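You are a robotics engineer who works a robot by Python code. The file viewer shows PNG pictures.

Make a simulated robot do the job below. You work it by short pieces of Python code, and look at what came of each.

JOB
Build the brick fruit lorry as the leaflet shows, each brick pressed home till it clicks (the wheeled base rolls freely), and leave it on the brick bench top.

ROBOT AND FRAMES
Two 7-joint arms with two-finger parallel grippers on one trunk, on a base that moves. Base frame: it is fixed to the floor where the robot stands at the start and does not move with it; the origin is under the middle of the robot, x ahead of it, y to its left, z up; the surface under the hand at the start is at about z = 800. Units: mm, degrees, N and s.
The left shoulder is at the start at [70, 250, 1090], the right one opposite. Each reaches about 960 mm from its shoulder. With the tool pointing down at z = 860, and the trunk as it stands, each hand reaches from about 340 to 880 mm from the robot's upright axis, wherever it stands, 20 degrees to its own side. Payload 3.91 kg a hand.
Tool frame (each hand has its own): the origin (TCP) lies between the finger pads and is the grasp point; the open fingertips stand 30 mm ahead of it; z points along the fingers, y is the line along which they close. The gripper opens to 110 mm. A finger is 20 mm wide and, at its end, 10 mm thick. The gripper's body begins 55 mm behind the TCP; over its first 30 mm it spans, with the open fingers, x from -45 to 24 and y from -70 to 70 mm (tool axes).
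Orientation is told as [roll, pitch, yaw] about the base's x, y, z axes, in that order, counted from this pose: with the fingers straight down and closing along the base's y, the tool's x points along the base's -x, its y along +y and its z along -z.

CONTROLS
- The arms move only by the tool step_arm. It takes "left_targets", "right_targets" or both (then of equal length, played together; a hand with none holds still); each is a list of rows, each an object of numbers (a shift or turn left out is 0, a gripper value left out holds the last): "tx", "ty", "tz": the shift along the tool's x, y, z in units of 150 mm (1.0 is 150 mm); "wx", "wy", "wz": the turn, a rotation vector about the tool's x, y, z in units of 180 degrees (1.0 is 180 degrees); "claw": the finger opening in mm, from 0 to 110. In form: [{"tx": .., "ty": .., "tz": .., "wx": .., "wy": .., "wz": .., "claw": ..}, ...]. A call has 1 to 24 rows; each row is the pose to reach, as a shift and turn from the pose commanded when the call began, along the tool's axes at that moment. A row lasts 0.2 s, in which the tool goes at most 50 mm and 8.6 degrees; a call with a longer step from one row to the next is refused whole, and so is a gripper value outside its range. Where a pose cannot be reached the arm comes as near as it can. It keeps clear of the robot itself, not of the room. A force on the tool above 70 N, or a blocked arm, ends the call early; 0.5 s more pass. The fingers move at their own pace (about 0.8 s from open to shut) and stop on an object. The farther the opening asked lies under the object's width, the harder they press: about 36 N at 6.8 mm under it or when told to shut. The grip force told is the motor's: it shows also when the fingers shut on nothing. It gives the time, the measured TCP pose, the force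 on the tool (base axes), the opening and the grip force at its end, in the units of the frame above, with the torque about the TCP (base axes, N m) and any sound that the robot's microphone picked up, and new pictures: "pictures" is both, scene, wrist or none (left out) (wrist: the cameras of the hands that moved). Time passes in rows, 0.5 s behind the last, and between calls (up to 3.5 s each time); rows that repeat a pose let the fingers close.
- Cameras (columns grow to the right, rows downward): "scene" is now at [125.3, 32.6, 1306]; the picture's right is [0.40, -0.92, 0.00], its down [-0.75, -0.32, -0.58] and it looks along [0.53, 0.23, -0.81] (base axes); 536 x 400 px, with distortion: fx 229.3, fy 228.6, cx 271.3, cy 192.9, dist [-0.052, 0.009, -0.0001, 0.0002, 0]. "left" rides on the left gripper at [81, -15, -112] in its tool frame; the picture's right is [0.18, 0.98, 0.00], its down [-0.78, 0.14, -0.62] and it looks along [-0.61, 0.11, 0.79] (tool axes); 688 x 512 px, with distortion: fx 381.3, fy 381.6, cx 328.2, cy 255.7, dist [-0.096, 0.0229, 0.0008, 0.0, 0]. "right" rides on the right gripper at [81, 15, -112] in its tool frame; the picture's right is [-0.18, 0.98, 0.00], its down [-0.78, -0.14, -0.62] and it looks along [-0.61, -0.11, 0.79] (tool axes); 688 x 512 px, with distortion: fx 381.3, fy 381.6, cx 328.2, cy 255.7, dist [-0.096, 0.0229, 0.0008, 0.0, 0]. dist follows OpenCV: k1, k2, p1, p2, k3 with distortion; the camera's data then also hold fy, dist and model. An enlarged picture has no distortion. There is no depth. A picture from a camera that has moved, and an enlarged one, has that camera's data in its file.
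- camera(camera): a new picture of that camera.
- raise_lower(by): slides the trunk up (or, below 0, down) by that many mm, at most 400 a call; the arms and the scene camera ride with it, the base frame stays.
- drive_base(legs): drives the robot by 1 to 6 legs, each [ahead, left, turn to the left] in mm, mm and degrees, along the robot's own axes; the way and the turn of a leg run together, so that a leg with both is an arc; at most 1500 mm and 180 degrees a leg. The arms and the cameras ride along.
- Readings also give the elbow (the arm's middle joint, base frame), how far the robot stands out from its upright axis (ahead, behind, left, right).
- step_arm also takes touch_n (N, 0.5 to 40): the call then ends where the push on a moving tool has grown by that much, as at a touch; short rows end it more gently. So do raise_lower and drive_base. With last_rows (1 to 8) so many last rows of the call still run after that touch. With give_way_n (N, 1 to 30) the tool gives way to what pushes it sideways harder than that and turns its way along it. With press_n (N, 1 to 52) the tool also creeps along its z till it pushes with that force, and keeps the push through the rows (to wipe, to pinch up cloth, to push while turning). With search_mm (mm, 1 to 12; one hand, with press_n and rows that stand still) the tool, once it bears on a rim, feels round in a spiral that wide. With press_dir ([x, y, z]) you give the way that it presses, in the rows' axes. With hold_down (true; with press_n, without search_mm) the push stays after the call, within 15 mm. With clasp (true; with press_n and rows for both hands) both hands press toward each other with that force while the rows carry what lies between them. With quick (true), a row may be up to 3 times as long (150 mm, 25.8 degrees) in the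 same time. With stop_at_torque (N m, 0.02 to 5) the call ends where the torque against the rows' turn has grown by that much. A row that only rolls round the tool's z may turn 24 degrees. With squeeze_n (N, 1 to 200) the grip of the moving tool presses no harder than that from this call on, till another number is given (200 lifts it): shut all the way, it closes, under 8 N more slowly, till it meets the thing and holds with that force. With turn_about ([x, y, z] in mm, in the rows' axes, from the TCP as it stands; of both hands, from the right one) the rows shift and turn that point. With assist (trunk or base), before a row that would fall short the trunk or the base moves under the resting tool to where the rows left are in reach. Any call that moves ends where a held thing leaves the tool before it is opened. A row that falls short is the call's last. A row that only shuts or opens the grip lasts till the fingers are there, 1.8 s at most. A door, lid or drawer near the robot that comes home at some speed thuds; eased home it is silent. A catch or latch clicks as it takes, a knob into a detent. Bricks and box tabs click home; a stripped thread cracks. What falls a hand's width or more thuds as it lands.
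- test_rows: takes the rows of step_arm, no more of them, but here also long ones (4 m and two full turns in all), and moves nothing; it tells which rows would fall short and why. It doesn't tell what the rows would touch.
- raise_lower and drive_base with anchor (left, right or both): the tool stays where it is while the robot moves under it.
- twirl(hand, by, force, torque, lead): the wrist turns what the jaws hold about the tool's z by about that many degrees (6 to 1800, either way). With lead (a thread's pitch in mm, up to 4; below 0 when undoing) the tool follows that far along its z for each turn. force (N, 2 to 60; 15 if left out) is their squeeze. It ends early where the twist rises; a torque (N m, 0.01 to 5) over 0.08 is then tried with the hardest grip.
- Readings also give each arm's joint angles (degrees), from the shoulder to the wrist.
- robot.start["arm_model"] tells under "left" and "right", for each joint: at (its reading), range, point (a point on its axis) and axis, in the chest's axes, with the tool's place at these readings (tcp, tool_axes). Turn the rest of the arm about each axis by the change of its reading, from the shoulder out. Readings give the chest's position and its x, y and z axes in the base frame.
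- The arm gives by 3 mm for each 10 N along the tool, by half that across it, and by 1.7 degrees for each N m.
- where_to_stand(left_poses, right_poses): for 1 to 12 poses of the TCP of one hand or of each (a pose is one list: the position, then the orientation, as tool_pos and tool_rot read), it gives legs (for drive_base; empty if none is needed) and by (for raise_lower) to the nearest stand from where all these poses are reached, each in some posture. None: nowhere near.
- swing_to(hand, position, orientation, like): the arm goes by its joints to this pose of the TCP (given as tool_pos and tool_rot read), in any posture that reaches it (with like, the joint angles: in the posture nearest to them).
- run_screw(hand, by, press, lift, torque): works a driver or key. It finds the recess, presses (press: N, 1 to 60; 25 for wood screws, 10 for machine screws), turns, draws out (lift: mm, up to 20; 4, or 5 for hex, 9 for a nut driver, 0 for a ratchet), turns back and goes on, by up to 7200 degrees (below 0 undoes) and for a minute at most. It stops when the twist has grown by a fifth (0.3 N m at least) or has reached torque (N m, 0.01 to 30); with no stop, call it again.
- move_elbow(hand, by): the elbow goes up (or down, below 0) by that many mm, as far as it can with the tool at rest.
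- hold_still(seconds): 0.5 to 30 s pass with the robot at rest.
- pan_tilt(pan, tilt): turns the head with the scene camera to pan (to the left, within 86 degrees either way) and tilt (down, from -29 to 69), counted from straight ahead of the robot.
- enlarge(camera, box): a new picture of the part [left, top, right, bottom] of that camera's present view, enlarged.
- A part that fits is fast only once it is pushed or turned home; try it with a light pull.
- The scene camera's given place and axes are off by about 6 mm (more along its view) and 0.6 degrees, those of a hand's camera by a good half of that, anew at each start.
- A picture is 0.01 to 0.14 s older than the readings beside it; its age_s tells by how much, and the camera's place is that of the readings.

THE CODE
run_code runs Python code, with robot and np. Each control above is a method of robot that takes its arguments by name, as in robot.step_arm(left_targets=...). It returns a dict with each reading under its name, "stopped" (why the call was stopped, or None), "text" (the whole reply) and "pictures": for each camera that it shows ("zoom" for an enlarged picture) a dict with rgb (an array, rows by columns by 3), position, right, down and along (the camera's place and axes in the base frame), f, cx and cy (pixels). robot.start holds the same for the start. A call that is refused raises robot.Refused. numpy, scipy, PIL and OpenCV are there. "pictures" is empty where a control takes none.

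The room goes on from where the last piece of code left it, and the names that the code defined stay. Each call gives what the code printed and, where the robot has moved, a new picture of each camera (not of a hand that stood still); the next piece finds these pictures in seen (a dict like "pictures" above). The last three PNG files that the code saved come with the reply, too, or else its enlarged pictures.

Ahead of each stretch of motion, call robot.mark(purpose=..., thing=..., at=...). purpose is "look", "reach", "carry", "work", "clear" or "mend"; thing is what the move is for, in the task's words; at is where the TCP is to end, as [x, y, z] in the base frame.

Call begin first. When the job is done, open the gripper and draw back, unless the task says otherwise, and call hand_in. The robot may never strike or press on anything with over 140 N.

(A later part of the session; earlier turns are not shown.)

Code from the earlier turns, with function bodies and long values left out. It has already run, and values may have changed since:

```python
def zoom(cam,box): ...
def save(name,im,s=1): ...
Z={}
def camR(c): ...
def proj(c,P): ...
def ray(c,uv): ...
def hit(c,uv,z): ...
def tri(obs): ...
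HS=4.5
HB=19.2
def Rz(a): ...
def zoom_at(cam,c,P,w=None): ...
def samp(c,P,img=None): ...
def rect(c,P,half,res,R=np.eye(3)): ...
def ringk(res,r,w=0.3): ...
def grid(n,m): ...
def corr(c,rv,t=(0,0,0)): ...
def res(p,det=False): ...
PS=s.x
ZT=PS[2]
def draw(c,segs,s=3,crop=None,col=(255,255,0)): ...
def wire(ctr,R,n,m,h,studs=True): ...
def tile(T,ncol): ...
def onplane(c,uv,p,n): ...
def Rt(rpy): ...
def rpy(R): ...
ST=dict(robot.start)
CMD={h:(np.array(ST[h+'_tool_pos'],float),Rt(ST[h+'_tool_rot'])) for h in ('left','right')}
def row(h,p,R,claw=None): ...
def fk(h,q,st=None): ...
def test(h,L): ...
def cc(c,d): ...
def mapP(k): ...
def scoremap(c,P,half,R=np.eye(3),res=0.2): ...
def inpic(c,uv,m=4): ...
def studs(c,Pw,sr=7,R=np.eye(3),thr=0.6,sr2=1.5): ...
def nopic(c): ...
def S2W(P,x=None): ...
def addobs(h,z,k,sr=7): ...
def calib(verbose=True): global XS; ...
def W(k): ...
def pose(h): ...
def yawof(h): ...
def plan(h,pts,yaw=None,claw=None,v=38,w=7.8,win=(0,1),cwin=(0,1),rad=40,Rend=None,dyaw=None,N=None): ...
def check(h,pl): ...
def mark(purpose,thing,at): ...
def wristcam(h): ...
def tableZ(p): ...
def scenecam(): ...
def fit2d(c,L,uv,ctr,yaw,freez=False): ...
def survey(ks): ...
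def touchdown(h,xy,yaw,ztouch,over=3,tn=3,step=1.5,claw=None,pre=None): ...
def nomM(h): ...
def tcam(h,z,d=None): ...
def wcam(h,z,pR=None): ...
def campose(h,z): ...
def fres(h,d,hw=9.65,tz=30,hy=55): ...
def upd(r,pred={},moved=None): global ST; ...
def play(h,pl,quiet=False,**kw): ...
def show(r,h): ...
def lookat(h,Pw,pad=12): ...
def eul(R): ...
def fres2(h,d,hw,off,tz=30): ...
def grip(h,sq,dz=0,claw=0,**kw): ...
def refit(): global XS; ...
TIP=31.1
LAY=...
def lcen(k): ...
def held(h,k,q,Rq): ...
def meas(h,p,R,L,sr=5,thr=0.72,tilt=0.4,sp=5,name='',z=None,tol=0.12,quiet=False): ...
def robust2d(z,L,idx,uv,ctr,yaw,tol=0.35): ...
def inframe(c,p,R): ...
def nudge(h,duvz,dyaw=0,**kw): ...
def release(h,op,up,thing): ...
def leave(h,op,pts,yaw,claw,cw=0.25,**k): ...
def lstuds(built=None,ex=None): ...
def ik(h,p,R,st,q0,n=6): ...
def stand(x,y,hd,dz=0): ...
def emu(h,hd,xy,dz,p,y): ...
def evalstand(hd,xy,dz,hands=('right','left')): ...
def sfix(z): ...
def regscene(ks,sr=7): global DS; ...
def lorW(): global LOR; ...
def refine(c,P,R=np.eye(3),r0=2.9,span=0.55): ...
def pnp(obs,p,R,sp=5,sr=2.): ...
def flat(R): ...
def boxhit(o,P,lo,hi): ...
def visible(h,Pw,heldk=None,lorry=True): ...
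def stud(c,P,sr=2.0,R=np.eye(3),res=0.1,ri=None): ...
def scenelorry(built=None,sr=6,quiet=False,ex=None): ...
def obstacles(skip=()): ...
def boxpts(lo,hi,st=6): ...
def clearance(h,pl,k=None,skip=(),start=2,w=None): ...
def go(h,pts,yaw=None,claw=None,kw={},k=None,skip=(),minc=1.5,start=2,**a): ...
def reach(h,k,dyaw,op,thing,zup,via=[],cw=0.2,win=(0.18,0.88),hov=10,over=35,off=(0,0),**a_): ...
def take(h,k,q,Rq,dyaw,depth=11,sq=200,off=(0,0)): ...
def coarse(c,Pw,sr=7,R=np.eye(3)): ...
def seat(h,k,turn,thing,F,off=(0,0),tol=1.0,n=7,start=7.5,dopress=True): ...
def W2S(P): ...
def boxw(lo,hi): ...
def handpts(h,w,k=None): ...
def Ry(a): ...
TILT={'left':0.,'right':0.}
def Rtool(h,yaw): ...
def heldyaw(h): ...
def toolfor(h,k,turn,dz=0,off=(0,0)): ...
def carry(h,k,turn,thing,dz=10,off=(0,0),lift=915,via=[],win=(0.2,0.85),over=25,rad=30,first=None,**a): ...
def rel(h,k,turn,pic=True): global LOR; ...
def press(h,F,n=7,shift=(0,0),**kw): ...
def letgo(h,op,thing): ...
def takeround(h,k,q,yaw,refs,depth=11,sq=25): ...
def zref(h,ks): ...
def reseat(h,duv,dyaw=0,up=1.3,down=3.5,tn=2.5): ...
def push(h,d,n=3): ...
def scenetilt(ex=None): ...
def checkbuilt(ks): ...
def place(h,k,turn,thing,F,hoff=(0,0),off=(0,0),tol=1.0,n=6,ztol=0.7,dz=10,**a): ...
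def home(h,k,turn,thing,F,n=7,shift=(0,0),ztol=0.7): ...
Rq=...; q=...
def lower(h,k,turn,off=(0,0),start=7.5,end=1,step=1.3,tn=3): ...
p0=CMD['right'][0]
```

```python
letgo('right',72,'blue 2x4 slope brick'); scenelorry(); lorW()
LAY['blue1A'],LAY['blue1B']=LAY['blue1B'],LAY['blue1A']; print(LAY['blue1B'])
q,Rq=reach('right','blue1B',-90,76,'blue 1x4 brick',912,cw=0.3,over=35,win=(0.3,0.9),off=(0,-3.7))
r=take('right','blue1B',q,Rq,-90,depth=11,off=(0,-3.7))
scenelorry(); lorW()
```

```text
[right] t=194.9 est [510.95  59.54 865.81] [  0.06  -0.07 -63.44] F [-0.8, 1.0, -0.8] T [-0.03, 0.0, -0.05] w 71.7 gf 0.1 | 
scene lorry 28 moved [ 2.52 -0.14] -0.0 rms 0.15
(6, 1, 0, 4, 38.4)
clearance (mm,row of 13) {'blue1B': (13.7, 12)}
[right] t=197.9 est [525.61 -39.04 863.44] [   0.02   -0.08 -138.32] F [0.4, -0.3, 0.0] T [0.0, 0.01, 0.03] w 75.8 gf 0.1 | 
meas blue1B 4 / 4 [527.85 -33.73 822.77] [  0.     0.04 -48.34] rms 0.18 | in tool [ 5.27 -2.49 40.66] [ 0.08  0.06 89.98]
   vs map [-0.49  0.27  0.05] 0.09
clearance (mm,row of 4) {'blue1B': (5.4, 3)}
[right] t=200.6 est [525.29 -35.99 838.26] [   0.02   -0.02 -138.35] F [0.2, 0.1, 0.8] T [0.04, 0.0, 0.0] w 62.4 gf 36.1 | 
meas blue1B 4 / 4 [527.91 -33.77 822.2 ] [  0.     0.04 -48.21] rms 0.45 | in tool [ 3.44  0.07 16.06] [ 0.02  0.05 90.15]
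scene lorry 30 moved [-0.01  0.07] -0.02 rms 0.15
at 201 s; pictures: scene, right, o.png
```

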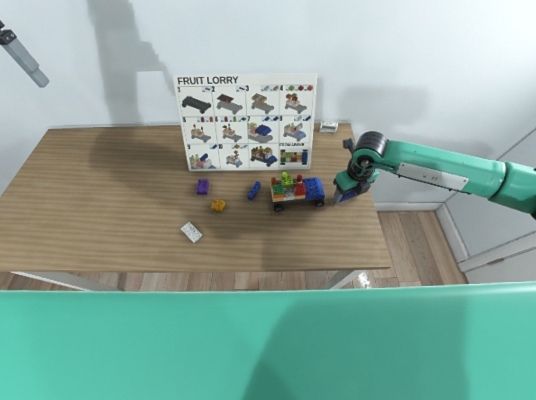

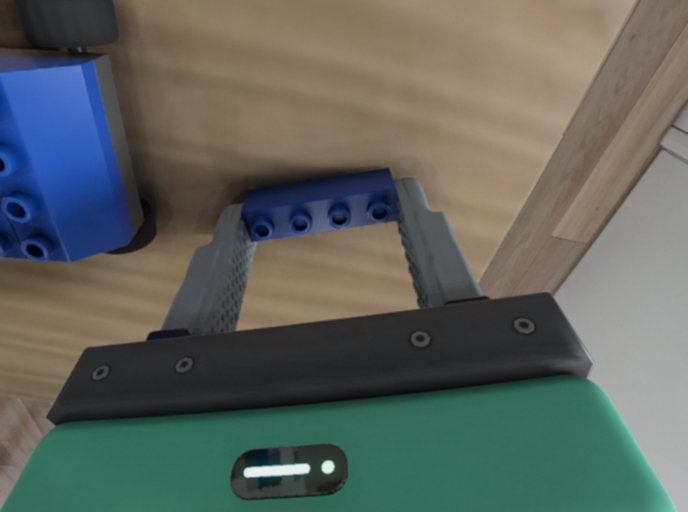

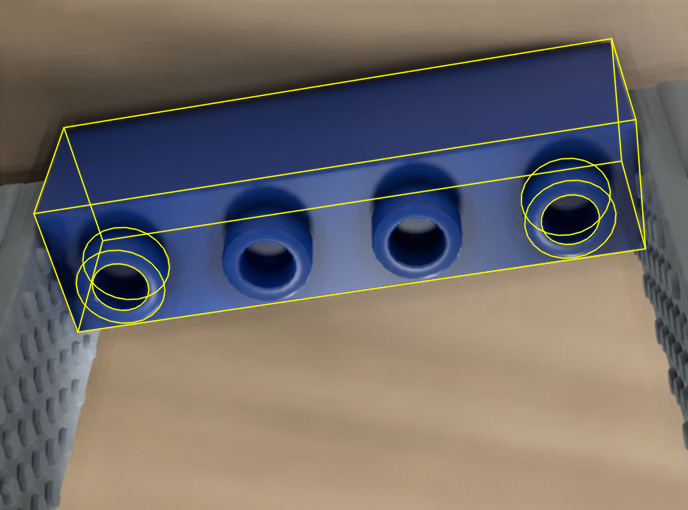

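```python
ok=place('right','blue1B',90,'blue 1x4 brick',20,hoff=(4,0),off=(0.25,0),n=7,lift=912,over=16,rad=25,win=(0.12,0.8))
```

```text
place rot [  0.    0.  -63.7]
clearance (mm,row of 13) {'red': (4.0, 12), 'redrB': (4.0, 12), 'tanB': (5.4, 12), 'blue': (5.5, 12)}
[right] t=203.6 est [497.68  85.87 899.01] [  0.02  -0.03 -63.74] F [0.9, -0.3, -0.5] T [0.01, 0.02, -0.01] w 62.4 gf 35.7 | 
meas blue1B 4 / 4 [496.24  89.02 883.16] [-0.03  0.02 26.28] rms 0.22 | in tool [ 3.47  0.1  15.84] [-0.    0.04 90.01]
meas lorry 14 / 19 [483.62 113.21 836.21] [ -0.25   0.12 -63.56] rms 0.19 | in tool [30.77 -0.53 62.78] [-0.27  0.15  0.17]
scene lorry 19 moved [ 0.02 -0.06] -0.03 rms 0.16
>> blue1B off its place (u,v,z) [3.18 0.33 8.61] angles [ 0.23 -0.15 -0.16]
[right] t=206.1 est [495.95  88.96 892.54] [  0.03  -0.03 -63.64] F [0.5, -0.3, -0.5] T [-0.01, -0.03, 0.03] w 62.4 gf 35.9 | stopped in row 9 (right hand): the force on the tool changed by as much as was asked; the commanded pose now lies on the row's line, as far along as the tool got
meas blue1B 4 / 4 [494.52  92.1  876.65] [-0.03 -0.   26.38] rms 0.18 | in tool [ 3.45  0.11 15.88] [ 0.    0.03 90.03]
meas lorry 17 / 20 [483.5  113.69 835.35] [ -0.31   0.17 -63.6 ] rms 0.23 | in tool [27.71 -0.21 57.18] [-0.34  0.2   0.04]
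scene lorry 18 moved [0.48 0.34] -0.11 rms 0.19
>> blue1B off its place (u,v,z) [0.12 0.05 2.98] angles [ 0.32 -0.2  -0.02]
[right] t=207.6 est [495.79  89.25 889.6 ] [  0.03   0.02 -63.69] F [-2.3, -1.2, 20.7] T [-0.09, 0.15, 0.0] w 62.4 gf 35.7 | heard: click
meas blue1B 4 / 4 [494.36  92.38 873.71] [ 0.02 -0.01 26.41] rms 0.14 | in tool [ 3.44  0.1  15.89] [ 0.    0.02 90.1 ]
meas lorry 16 / 20 [483.36 113.96 835.69] [ -0.33   0.06 -63.61] rms 0.24 | in tool [27.64 -0.21 53.92] [-0.36  0.04  0.07]
scene lorry 19 moved [-1.36  0.02] 0.03 rms 0.18
>> blue1B off its place (u,v,z) [ 0.18  0.04 -0.35] angles [ 0.34 -0.04  0.03]
HOME
at 208 s; pictures: scene, right, o.png
```

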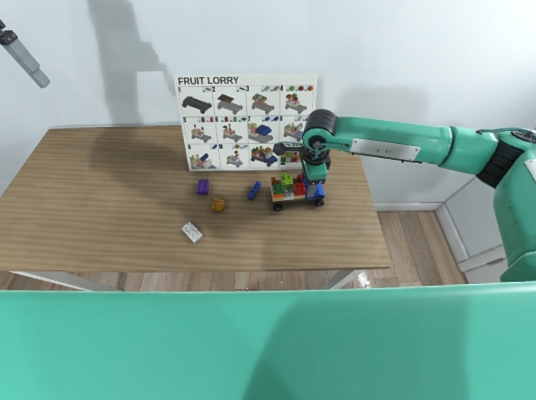

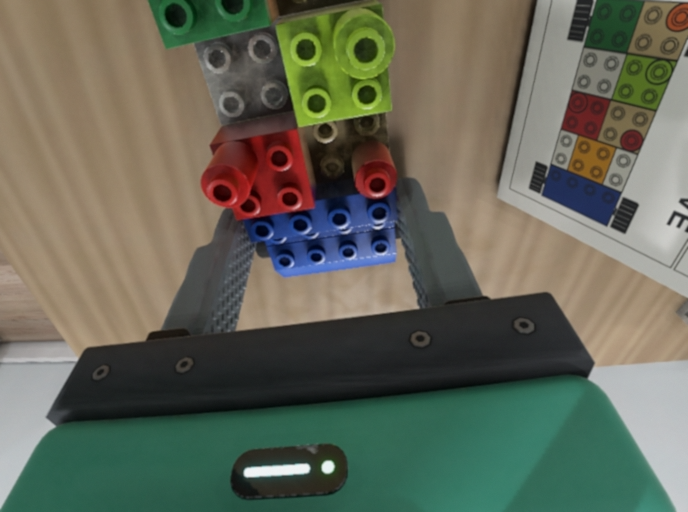

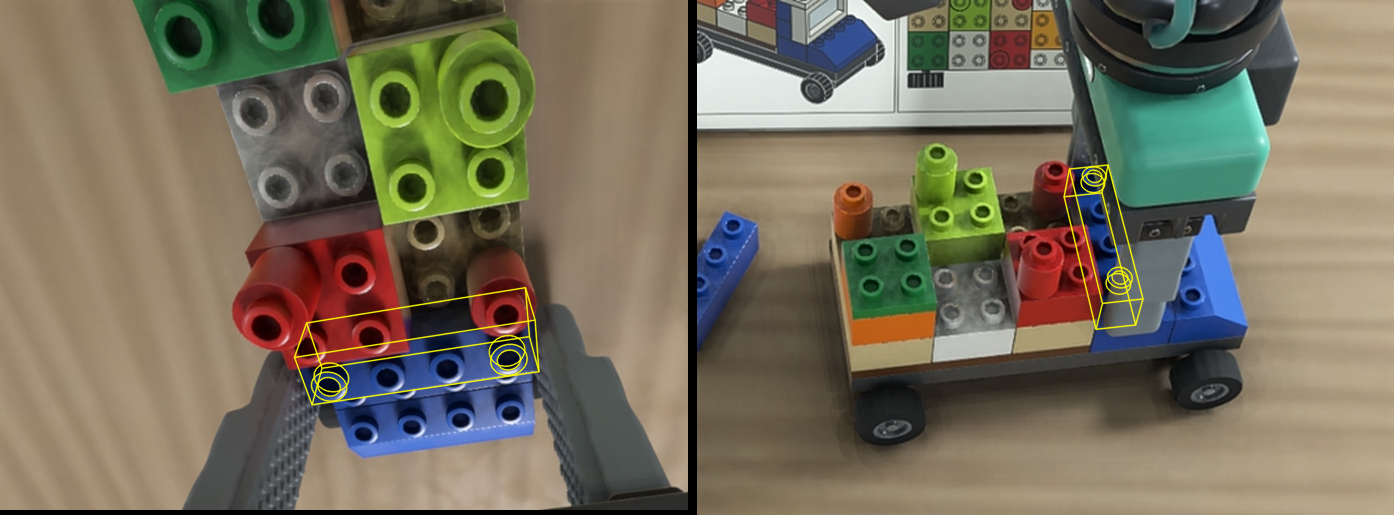

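```python
sc=scenecam(); zw=sfix(zoom('scene',[300,100,480,235])); save('o.png',zw['rgb'],2.5)
z9=corr(Z[9],[PS[0],PS[1],0]); E=S2W(hit(z9,np.array([[380,132],[830,143]])/2.5,ZT)); print(E, W('window'))
```

```text
[[841.64 145.81 798.09]
 [894.94  -1.79 798.28]] (array([816.56,  77.93, 841.17]), np.float64(-79.76624116613382))
at 208 s; pictures: o.png
```

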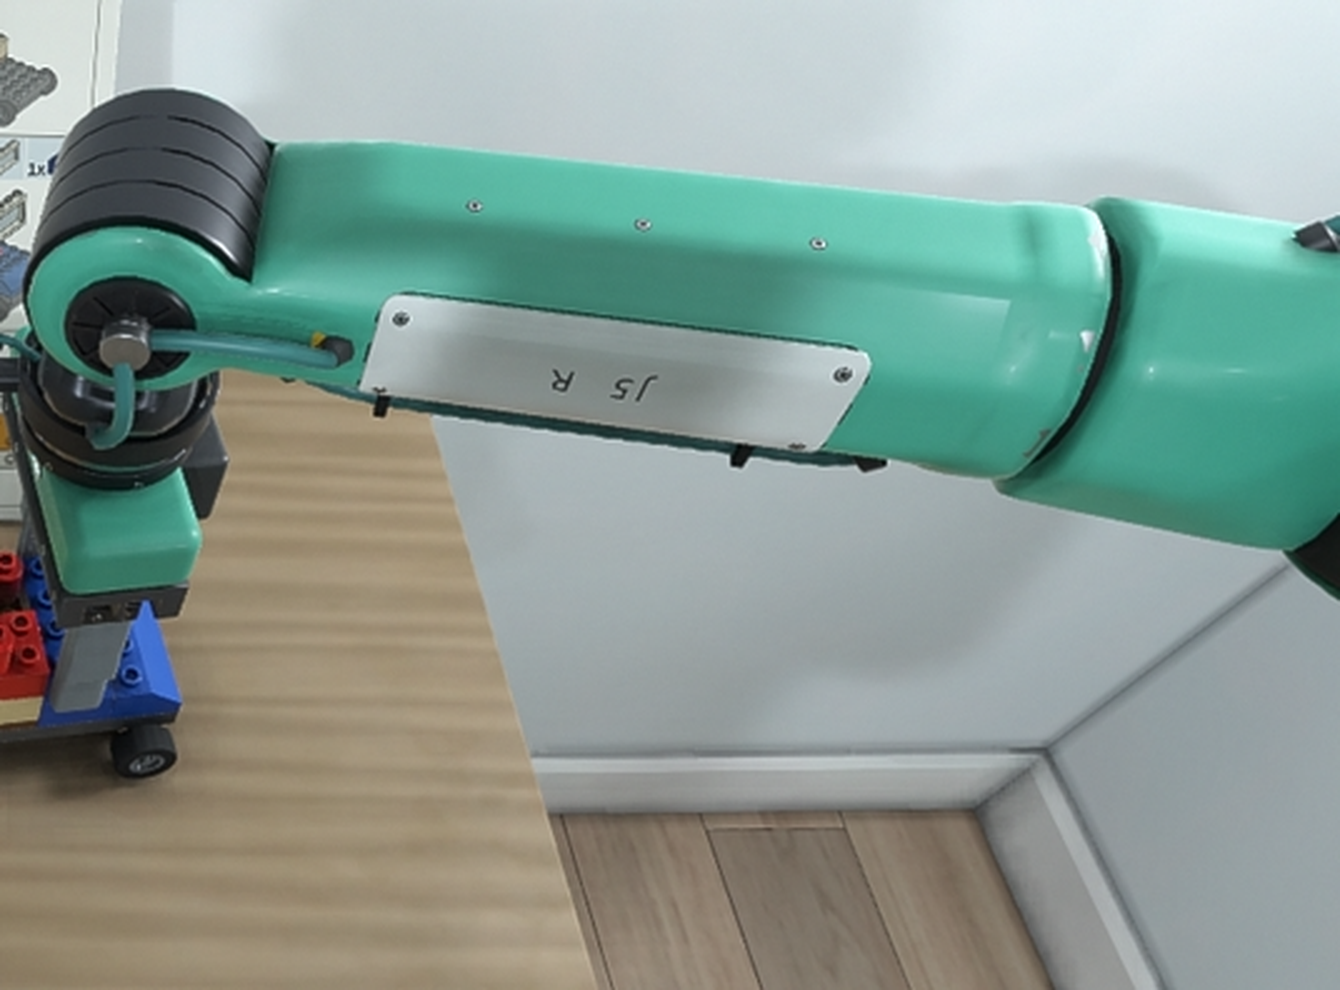

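```python
F=S2W(hit(zw,np.array([[560,814],[975,809]])/2.5,3.)); nrm=np.array([np.cos(np.radians(19.85)),np.sin(np.radians(19.85)),0]); pw=W('window')[0]
print(F,(F-pw)@nrm,(E-pw)@nrm)
# wall top-of-skirting line and corner
p=onplane(zw,np.array([1048,748])/2.5,W2S(F[1])+nrm*20,nrm); print(S2W(p))
print('right wall',(F[1]-np.array([-26,20,0]))@np.array([nrm[1],-nrm[0],0]), ST['right_elbow'], ST['stands out'])
```

```text
[[1041.25 -412.56    0.34]
 [1183.39 -807.71    0.87]] [44.79 44.3 ] [46.63 46.65]
[1209.88 -822.96   89.94]
right wall 1189.189391829015 [500.7, -279.6, 1118.9] [575.0, 290.0, 696.0, 528.0]
at 208 s; pictures: none, as the robot has not moved
```

```python
_obst=obstacles
def obstacles(skip=()):
    return _obst(skip)+[('wall',E[0],Rz(19.85),np.array([0,-900,0.]),np.array([100,900,900.]))]
letgo('right',72,'blue 1x4 brick'); scenelorry(); lorW()
TILT['right']=-10.
p,a=W('window'); R=Rtool('right',a+90); tip=p+[0,0,-HS-14]+Rz(a)@np.array([0,1.0,0]); tcp=tip-R@np.array([0,0,TIP]); ax=-R[:,2]
mark('reach','window',tcp); p0=CMD['right'][0]
pts=[np.array([p0[0],p0[1],935]),np.array([620,-10,935.]),np.array([740,35,925.]),tcp+ax*55+[0,-3,0],tcp+ax*30]
r=go('right',pts,claw=78,cwin=(0.2,1),Rend=R,win=(0.15,0.7),rad=35)
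q,Rq,c=meas('right',p,Rz(a),grid(4,1),name='window',tilt=0.15); print(q-p)
z=lookat('right',np.array([q+Rz(a)@[s*32,0,-zz_] for s in (1,-1) for zz_ in (0,43)]),8)
save('o.png',draw(wcam('right',z),wire(q,Rq,4,1,2*HB),1.5))
```

```text
[right] t=208.5 est [496.15  89.44 888.38] [ -0.01   0.02 -63.72] F [-0.1, 0.4, -0.5] T [-0.02, 0.02, -0.01] w 72.6 gf 0.1 | 
scene lorry 19 moved [ 1.   -0.15] -0.04 rms 0.16
clearance (mm,row of 17) {'leaflet': (8.5, 16), 'wall': (13.3, 16)}
[right] t=212.4 est [807.53  75.97 883.02] [ -0.02 -10.05  10.26] F [0.7, -0.1, -0.5] T [0.0, -0.01, -0.03] w 78.5 gf 0.0 | 
meas window 4 / 4 [816.97  78.94 841.15] [ -0.    -0.02 -79.45] rms 0.07 | in tool [-2.36  1.25 42.95] [-10.05   0.05 -89.71]
[ 0.41  1.01 -0.02]
at 212 s; pictures: scene, right, o.png
```

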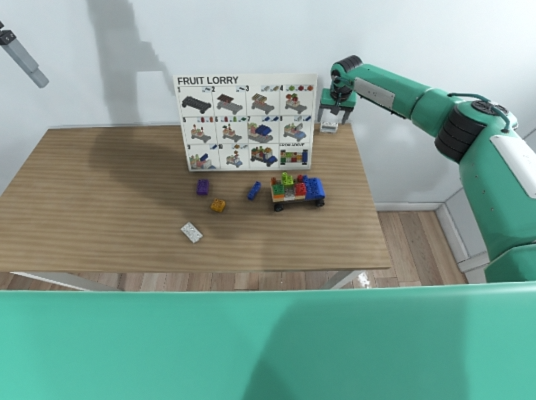

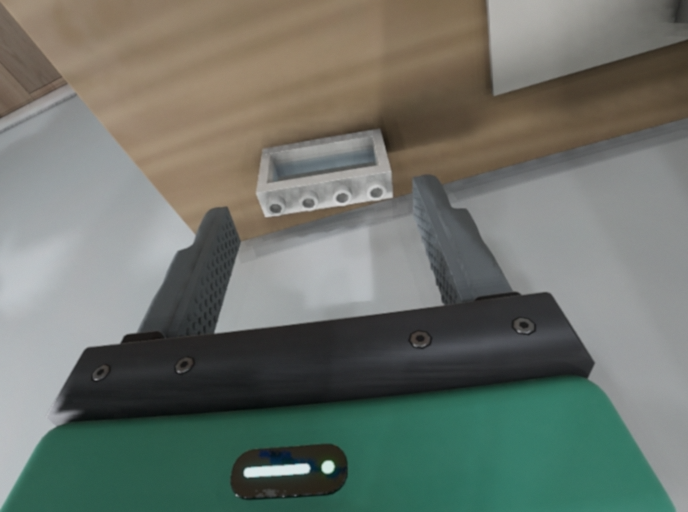

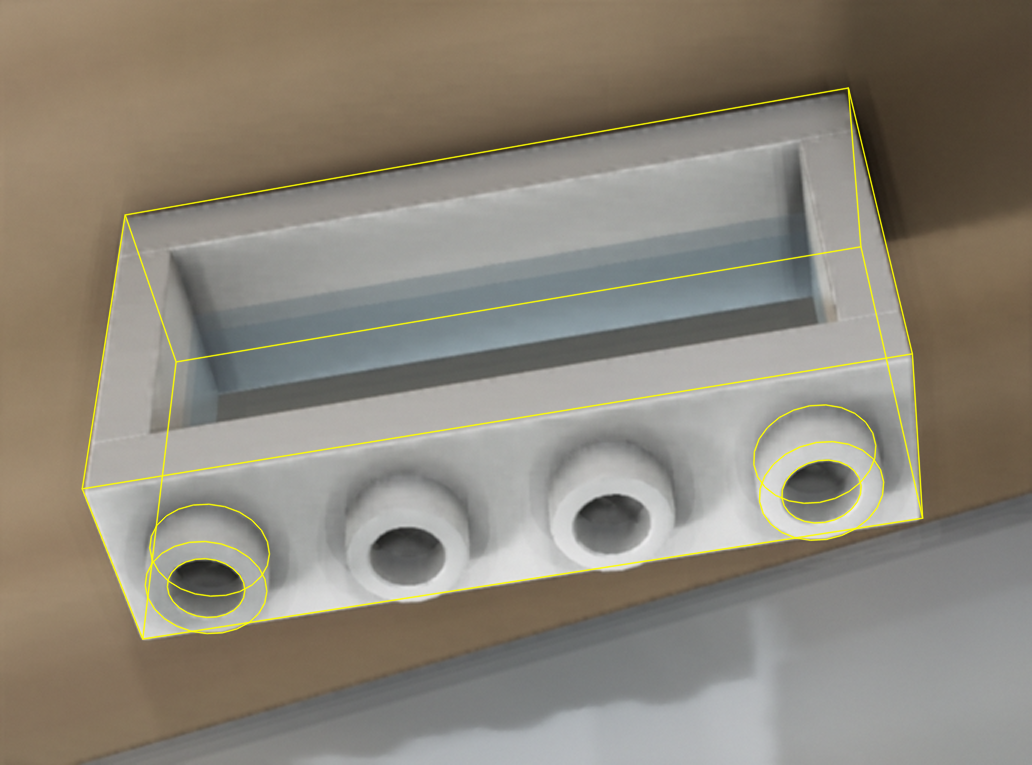

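```python
a=eul(Rq)[2]; R=Rtool('right',a+90); tip=q+[0,0,-HS-14]+Rz(a)@np.array([0.3,1.0,0]); tcp=tip-R@np.array([0,0,TIP]); p0=CMD['right'][0]
pl=[(p0+(tcp-p0)*f,R,None) for f in (0.25,0.62,0.9,1)]
assert clearance('right',pl,None,(),0)>1.5 and check('right',pl)
r=play('right',pl+[(tcp,R,0)])
q,Rq,c=meas('right',q,flat(Rq),grid(4,1),3,name='window',tilt=0.15); held('right','window',q,Rq)
save('a.png',draw(wcam('right',lookat('right',np.array([q+Rz(a)@[s*32,0,-zz_] for s in (1,-1) for zz_ in (0,43)]),8)),wire(q,Rq,4,1,2*HB),1.2))
scenelorry(); lorW()
p0=CMD['right'][0]
r=carry('right','window',-90,'window',10,(4,0),first=p0+[-18,-14,45],via=[np.array([720,20,915.]),np.array([600,5,932.])],over=18,win=(0.4,0.92))
d,an=rel('right','window',-90)
```

```text
clearance (mm,row of 4) {'window': (6.6, 3), 'wall': (7.7, 3), 'leaflet': (8.9, 0)}
[right] t=214.4 est [812.92  77.67 853.59] [ 0.08 -9.93 10.59] F [0.9, -1.0, 1.2] T [-0.02, -0.03, -0.02] w 62.5 gf 35.6 | 
meas window 4 / 4 [817.97  78.68 840.69] [ -0.    -0.02 -79.77] rms 0.08 | in tool [-2.85  0.04 13.59] [ -9.93  -0.16 -90.35]
scene lorry 30 moved [-0.15  0.22] 0.03 rms 0.15
place rot [  0.  -10.  -63.3]
clearance (mm,row of 16) {'blue1B': (4.0, 15), 'blue': (5.4, 15), 'slope': (5.5, 15)}
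[right] t=218.0 est [499.21  78.55 915.53] [  0.01  -9.92 -63.35] F [0.1, -0.1, 0.0] T [0.02, -0.04, 0.04] w 62.5 gf 36.2 | 
meas window 4 / 4 [501.55  74.09 902.89] [  -0.08   -0.03 -153.64] rms 0.12 | in tool [-2.78  0.09 13.32] [-10.    -0.09 -90.28]
meas lorry 11 / 15 [483.11 114.17 835.43] [ -0.06   0.09 -63.73] rms 0.26 | in tool [52.28  1.58 72.17] [-0.14 10.01 -0.38]
scene lorry 22 moved [-0.03 -0.06] 0.0 rms 0.16
>> window off its place (u,v,z) [ 4.   -1.28  9.93] angles [ 0.03 -0.01  0.09]
at 218 s; pictures: scene, right, a.png, o.png
```

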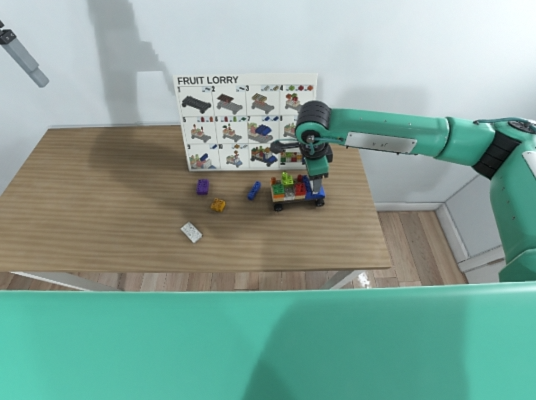

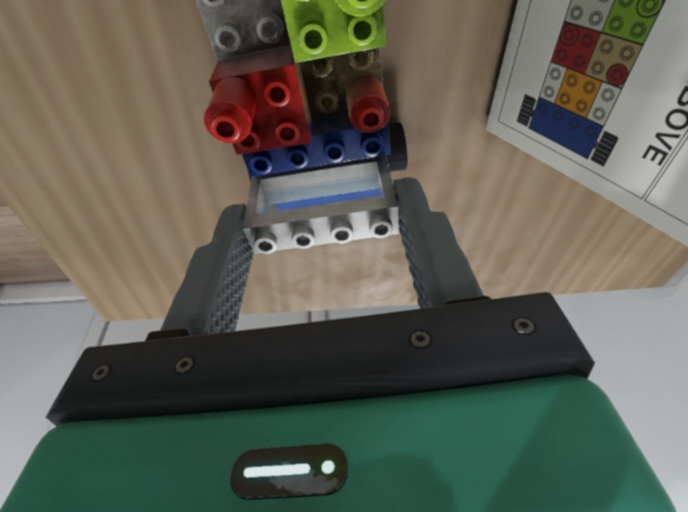

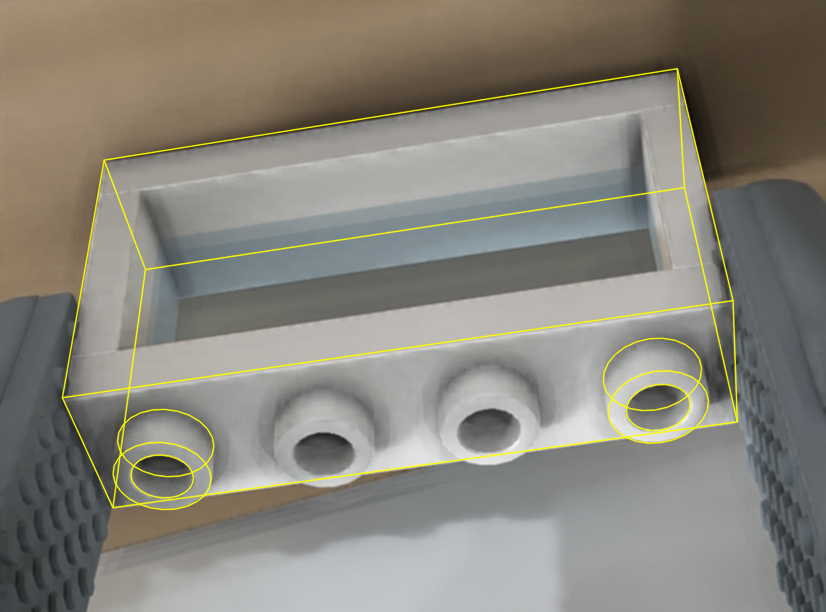

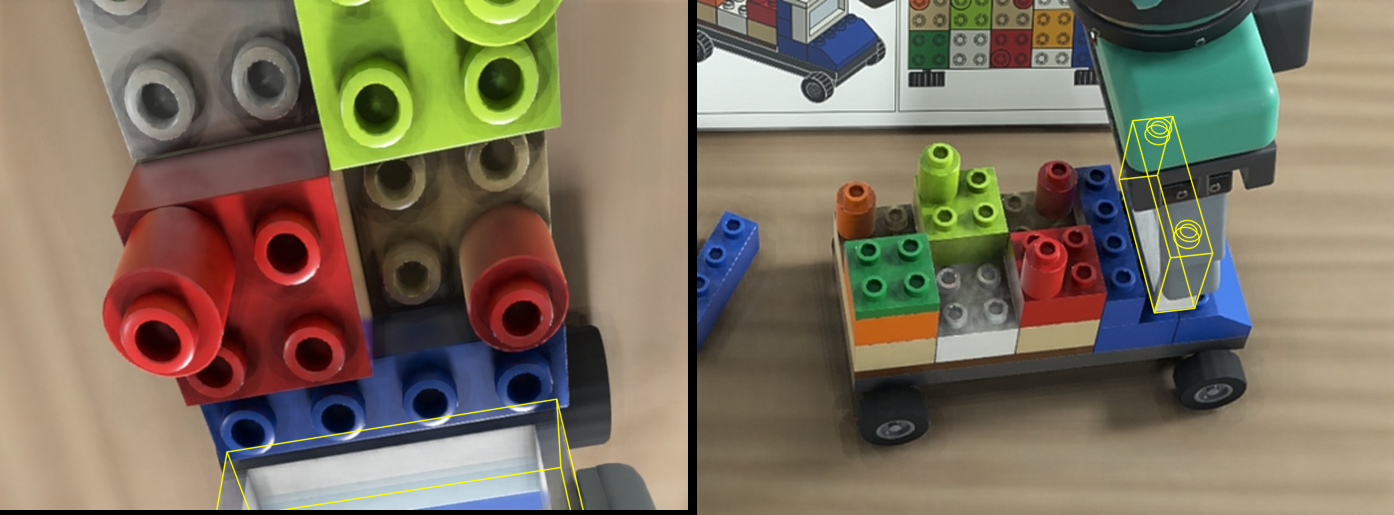

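```python
ok=seat('right','window',-90,'window',20,(0.3,-0.3))
```

```text
[right] t=220.4 est [498.91  82.42 909.  ] [  0.03  -9.92 -63.39] F [0.5, 0.1, -1.0] T [0.01, 0.02, -0.01] w 62.5 gf 36.3 | stopped in row 9 (right hand): the force on the tool changed by as much as was asked; the commanded pose now lies on the row's line, as far along as the tool got
meas window 4 / 4 [501.25  77.93 896.32] [  -0.08    0.01 -153.64] rms 0.05 | in tool [-2.81  0.08 13.36] [-10.    -0.06 -90.24]
meas lorry 12 / 14 [483.23 114.17 835.67] [ -0.26   0.16 -63.8 ] rms 0.29 | in tool [47.51  0.17 66.13] [-0.36 10.08 -0.42]
scene lorry 22 moved [-0.44 -0.06] -0.02 rms 0.17
>> window off its place (u,v,z) [ 0.31 -0.11  3.16] angles [ 0.27 -0.08  0.16]
[right] t=222.0 est [498.85  82.93 905.14] [  0.01  -9.92 -63.36] F [-1.7, -0.9, 21.0] T [-0.21, 0.15, -0.02] w 62.5 gf 35.9 | heard: click
meas window 4 / 4 [501.19  78.44 892.5 ] [  -0.08   -0.   -153.59] rms 0.03 | in tool [-2.8   0.08 13.33] [-10.    -0.05 -90.22]
meas lorry 13 / 15 [483.24 114.54 834.97] [ -0.18   0.18 -63.8 ] rms 0.37 | in tool [46.82  0.21 63.05] [-0.27 10.1  -0.45]
scene lorry 20 moved [-0.63 -0.1 ] 0.01 rms 0.19
>> window off its place (u,v,z) [ 0.14 -0.01  0.06] angles [ 0.18 -0.1   0.22]
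HOME
at 222 s; pictures: scene, right, o.png
```

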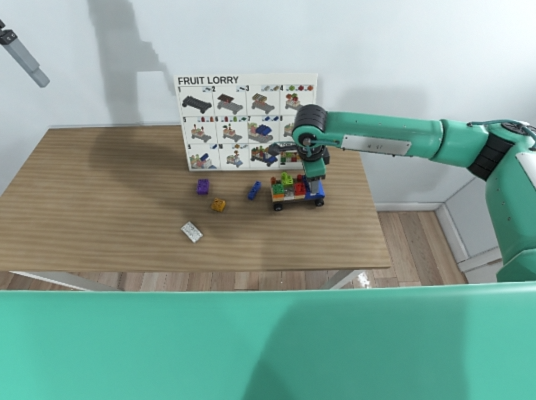

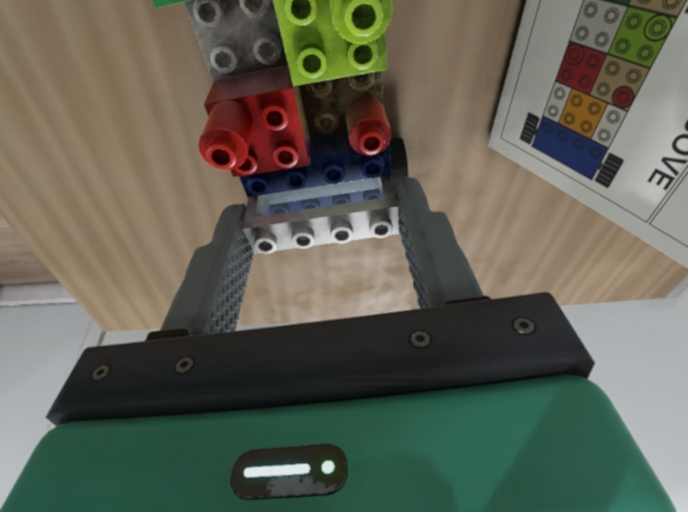

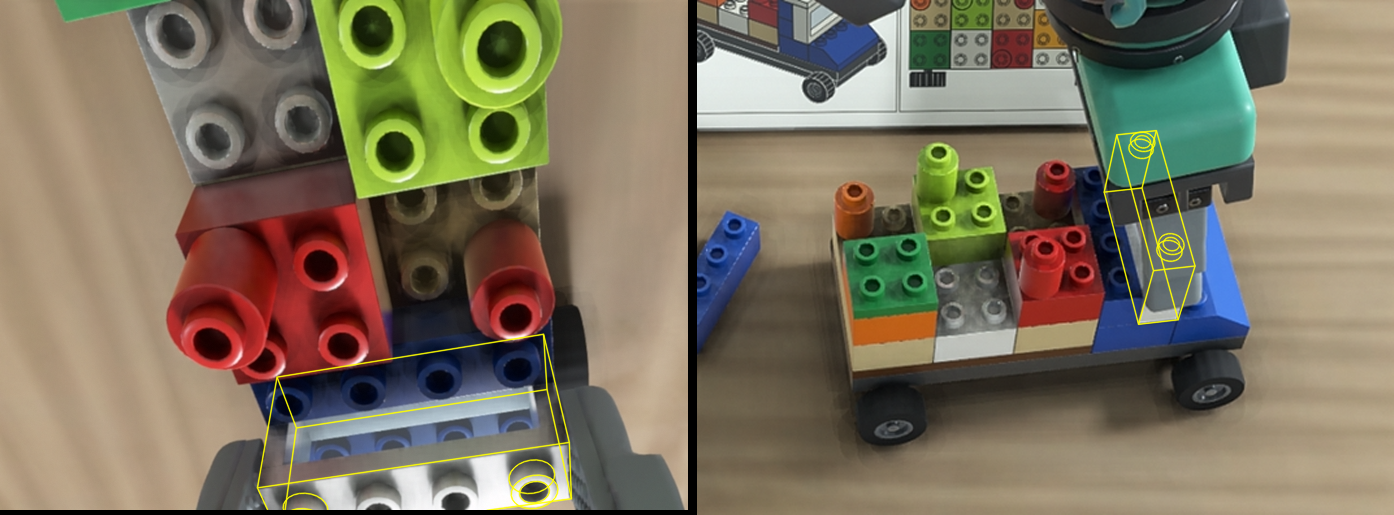

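```python
letgo('right',72,'window'); scenelorry(); lorW(); TILT['right']=0.
q,Rq=reach('right','blue1A',-90,76,'second blue 1x4 brick',955,cw=0.3,over=75,win=(0.2,0.85),off=(0,3.9))
r=take('right','blue1A',q,Rq,-90,depth=10,off=(0,3.9))
scenelorry(); lorW()
```

```text
[right] t=223.1 est [499.37  83.04 905.59] [  0.05  -9.99 -63.35] F [-0.3, -0.7, 0.0] T [0.01, -0.01, 0.03] w 71.8 gf 0.1 | 
scene lorry 20 moved [1.22 0.33] 0.06 rms 0.17
clearance (mm,row of 9) {'blue1A': (13.7, 8)}
[right] t=225.3 est [455.52 251.59 863.17] [  0.11  -0.06 -96.38] F [0.1, 0.0, -1.0] T [0.04, 0.01, 0.0] w 75.9 gf 0.0 | 
meas blue1A 4 / 4 [454.95 248.54 822.48] [ 0.    0.02 -5.96] rms 0.1 | in tool [-3.05 -0.31 40.7 ] [ 0.06  0.14 90.41]
   vs map [-0.6   1.1   0.19] 0.38
clearance (mm,row of 4) {'blue1A': (5.2, 3)}
[right] t=227.3 est [455.67 252.57 838.74] [ -0.05  -0.06 -95.96] F [-0.1, 0.0, 0.1] T [-0.02, -0.01, 0.02] w 62.4 gf 36.0 | 
meas blue1A 4 / 4 [455.36 248.96 822.19] [-0.    0.   -5.85] rms 0.07 | in tool [-3.6   0.08 16.56] [ 0.06 -0.05 90.11]
scene lorry 27 moved [-0.04 -0.04] -0.04 rms 0.18
at 227 s; pictures: scene, right, o.png
```

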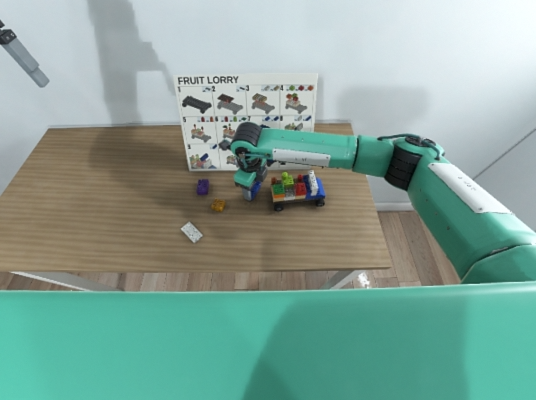

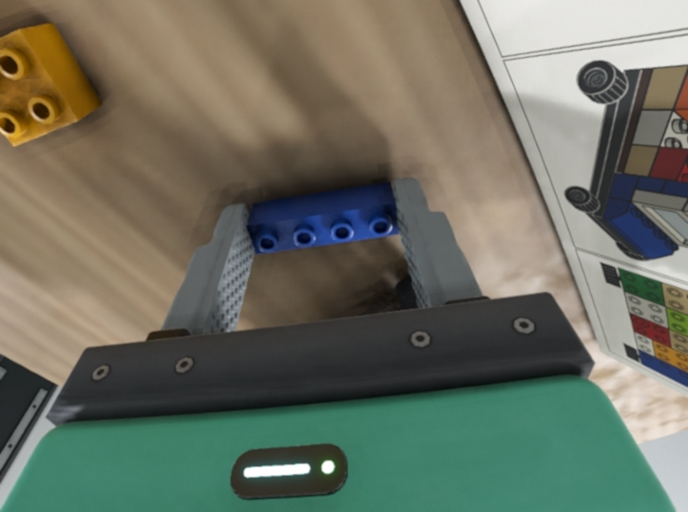

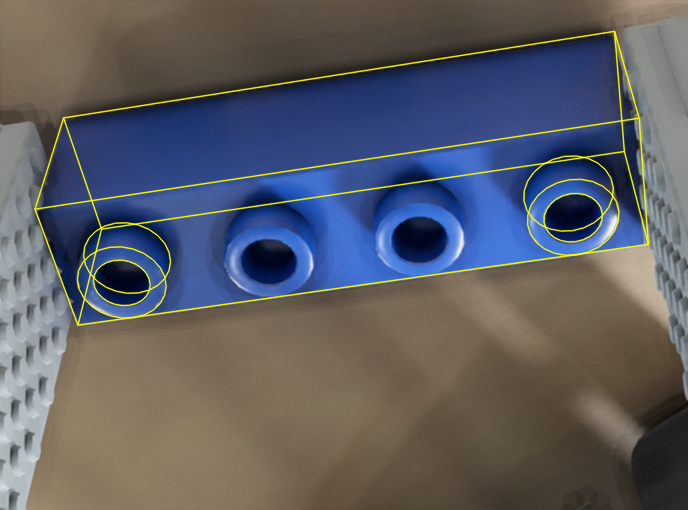

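```python
r=carry('right','blue1A',90,'second blue 1x4 brick',15,(-4.5,0),lift=960,over=32,rad=20,win=(0.2,0.8))
d,an=rel('right','blue1A',90)
```

```text
place rot [  0.    0.  -63.8]
clearance (mm,row of 10) {'red': (4.1, 9), 'redrB': (4.1, 9), 'window': (4.5, 9), 'redrA': (5.8, 9), 'blue1B': (10.5, 9)}
[right] t=229.8 est [491.24  99.17 924.16] [  0.01  -0.05 -63.87] F [-0.4, -0.2, 0.3] T [0.02, 0.0, -0.01] w 62.4 gf 36.0 | 
meas blue1A 4 / 4 [492.97  95.82 907.61] [-0.05 -0.02 26.1 ] rms 0.36 | in tool [-3.75  0.08 16.56] [-0.   -0.   89.97]
meas lorry 13 / 22 [483.06 114.26 834.73] [ -0.31   0.29 -63.53] rms 0.2 | in tool [17.22 -0.72 89.42] [-0.33  0.33  0.34]
scene lorry 16 moved [ 0.08 -0.14] -0.0 rms 0.17
>> blue1A off its place (u,v,z) [-3.45  0.25 15.39] angles [ 0.33 -0.33 -0.37]
at 230 s; pictures: scene, right, o.png
```

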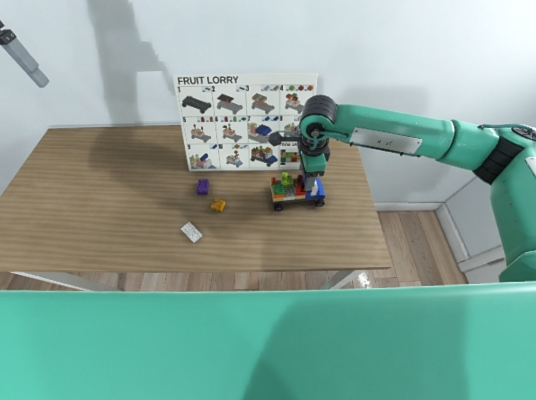

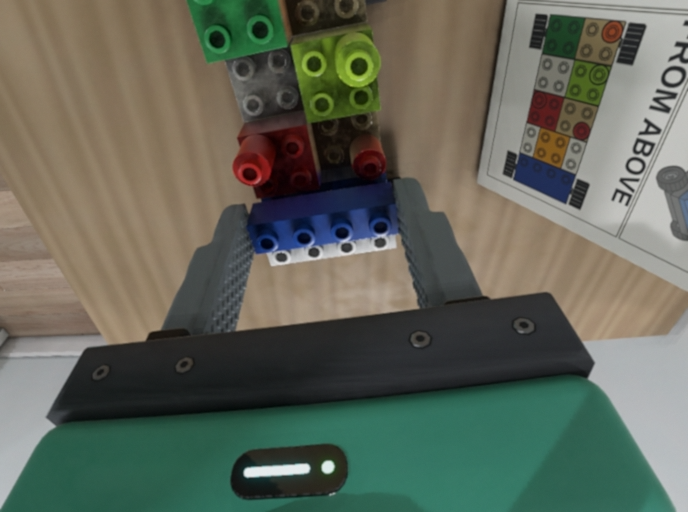

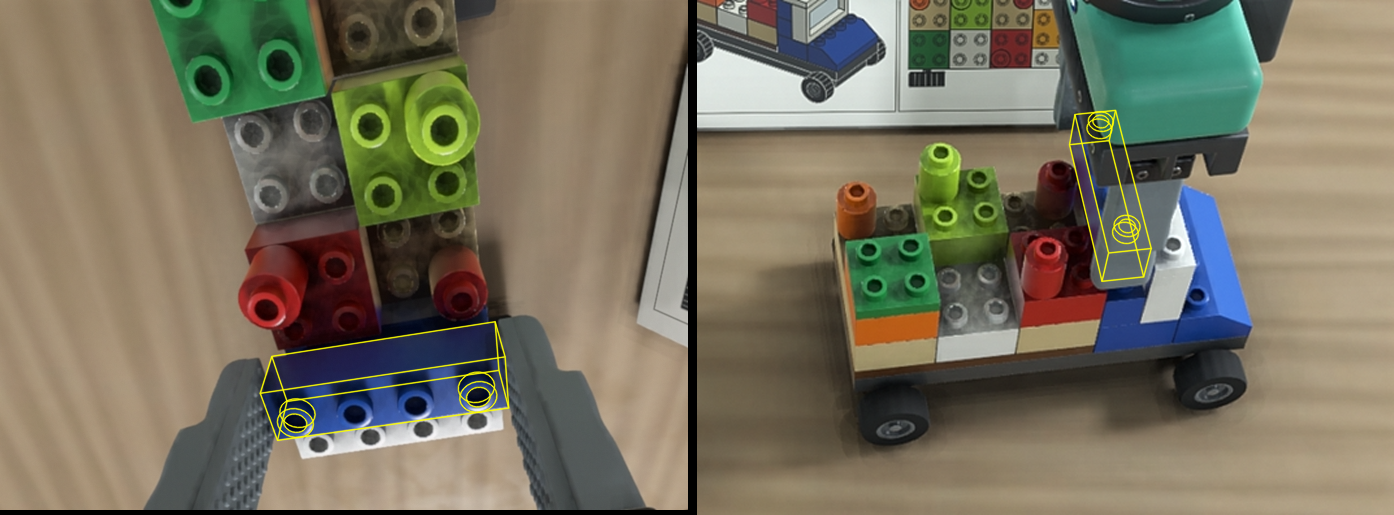

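```python
pl=[(*toolfor('right','blue1A',90,dz,(u,0.05)),None) for u,dz in ((-1.9,14.2),(-0.8,12.8),(-0.2,11.4),(0.15,10),(0.35,8.7),(0.5,7.4),(0.6,6.1),(0.65,4.8),(0.65,3.5),(0.65,2.2),(0.65,1))]
r=play('right',pl,touch_n=3)
d,an=rel('right','blue1A',90)
if np.linalg.norm(d[:2])<0.8 and d[2]<5: ok=home('right','blue1A',90,'second blue 1x4 brick',20,7)
```

```text
[right] t=232.6 est [492.77  94.87 912.63] [  0.03   0.09 -63.5 ] F [0.5, 0.2, -1.6] T [-0.01, -0.02, -0.02] w 62.4 gf 36.1 | stopped in row 11 (right hand): the force on the tool changed by as much as was asked; the commanded pose now lies on the row's line, as far along as the tool got
meas blue1A 4 / 4 [494.5   91.56 896.02] [ 0.09 -0.05 26.46] rms 0.32 | in tool [-3.77  0.07 16.6 ] [-0.   -0.01 89.96]
meas lorry 14 / 21 [483.45 113.09 835.51] [ -0.34   0.01 -63.6 ] rms 0.18 | in tool [20.35 -0.25 77.15] [-0.37 -0.08 -0.09]
scene lorry 18 moved [ 1.13 -0.18] 0.06 rms 0.18
>> blue1A off its place (u,v,z) [ 0.2  -0.03  2.92] angles [0.39 0.08 0.06]
[right] t=234.1 est [492.91  95.03 908.35] [  0.     0.12 -63.52] F [-1.6, -1.1, 19.3] T [-0.19, 0.16, -0.03] w 62.4 gf 35.8 | heard: click
meas blue1A 4 / 4 [494.63  91.74 891.79] [ 0.12 -0.01 26.46] rms 0.35 | in tool [-3.75  0.07 16.55] [-0.   -0.   89.98]
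meas lorry 14 / 21 [483.6  113.22 834.35] [ -0.26   0.02 -63.61] rms 0.16 | in tool [20.27 -0.22 74.04] [-0.26 -0.1  -0.09]
scene lorry 18 moved [-0.53  0.1 ] 0.01 rms 0.15
>> blue1A off its place (u,v,z) [ 0.12  0.06 -0.15] angles [0.27 0.1  0.07]
HOME
at 234 s; pictures: scene, right, o.png
```

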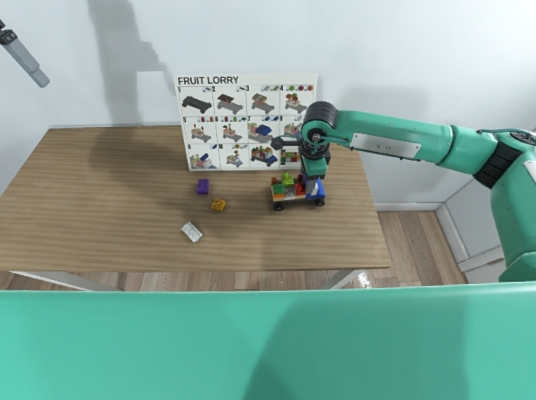

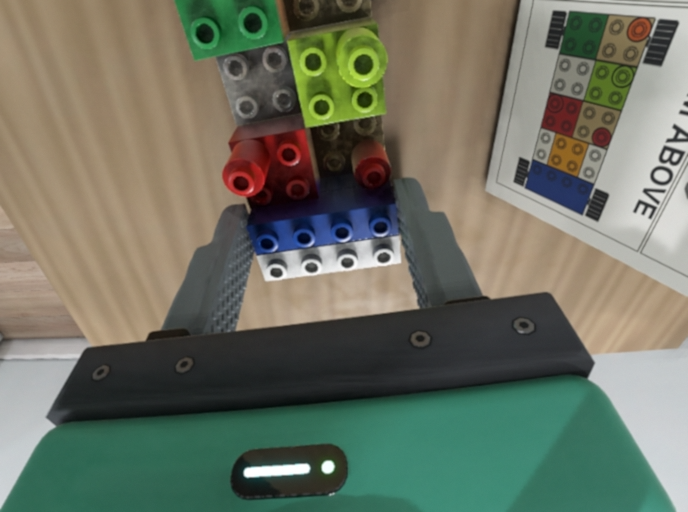

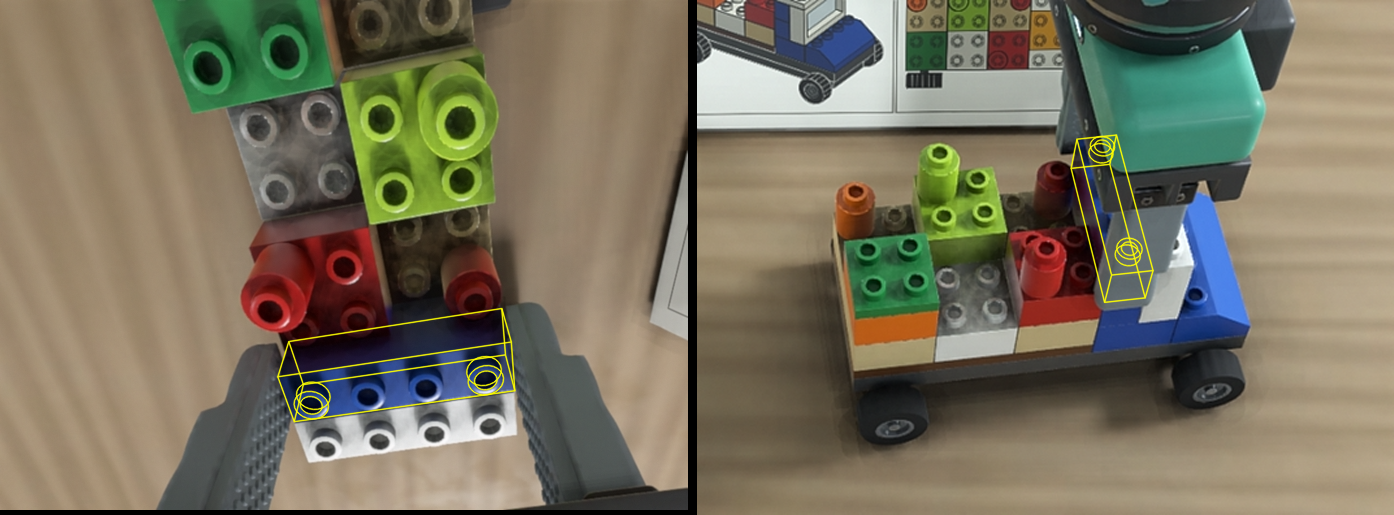

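```python
letgo('right',72,'second blue 1x4 brick'); scenelorry(); lorW()
q,Rq=reach('right','wplate',-90,76,'white 2x4 plate',955,via=[np.array([380,260,935.])],cw=0.3,over=35,win=(0.2,0.85))
r=take('right','wplate',q,Rq,-90,depth=5.3)
```

```text
[right] t=235.2 est [493.11  94.59 907.57] [ -0.03   0.14 -63.56] F [0.4, 0.2, 0.0] T [0.0, -0.04, 0.0] w 72.6 gf 0.0 | 
scene lorry 14 moved [ 0.65 -0.08] -0.04 rms 0.17
clearance (mm,row of 13) {'wplate': (13.7, 12)}
[right] t=238.2 est [262.31 370.75 850.26] [ -0.02   0.03 -23.6 ] F [-0.4, 0.3, 0.0] T [-0.02, -0.02, 0.03] w 76.6 gf 0.1 | 
meas wplate 8 / 8 [261.88 372.55 809.73] [-0.01  0.1  66.61] rms 0.08 | in tool [ 1.09  1.49 40.53] [-0.04  0.08 90.2 ]
   vs map [-0.37  1.32  0.13] 0.15
clearance (mm,row of 4) {'wplate': (5.2, 2)}
[right] t=240.1 est [262.06 371.98 831.25] [ -0.05  -0.1  -23.33] F [0.9, -0.1, 0.4] T [0.01, 0.0, 0.0] w 62.6 gf 35.8 | 
meas wplate 8 / 8 [262.42 371.83 809.7 ] [-0.1   0.22 66.39] rms 0.28 | in tool [-0.35  0.03 21.56] [-0.    0.17 89.72]
at 240 s; pictures: scene, right, o.png
```

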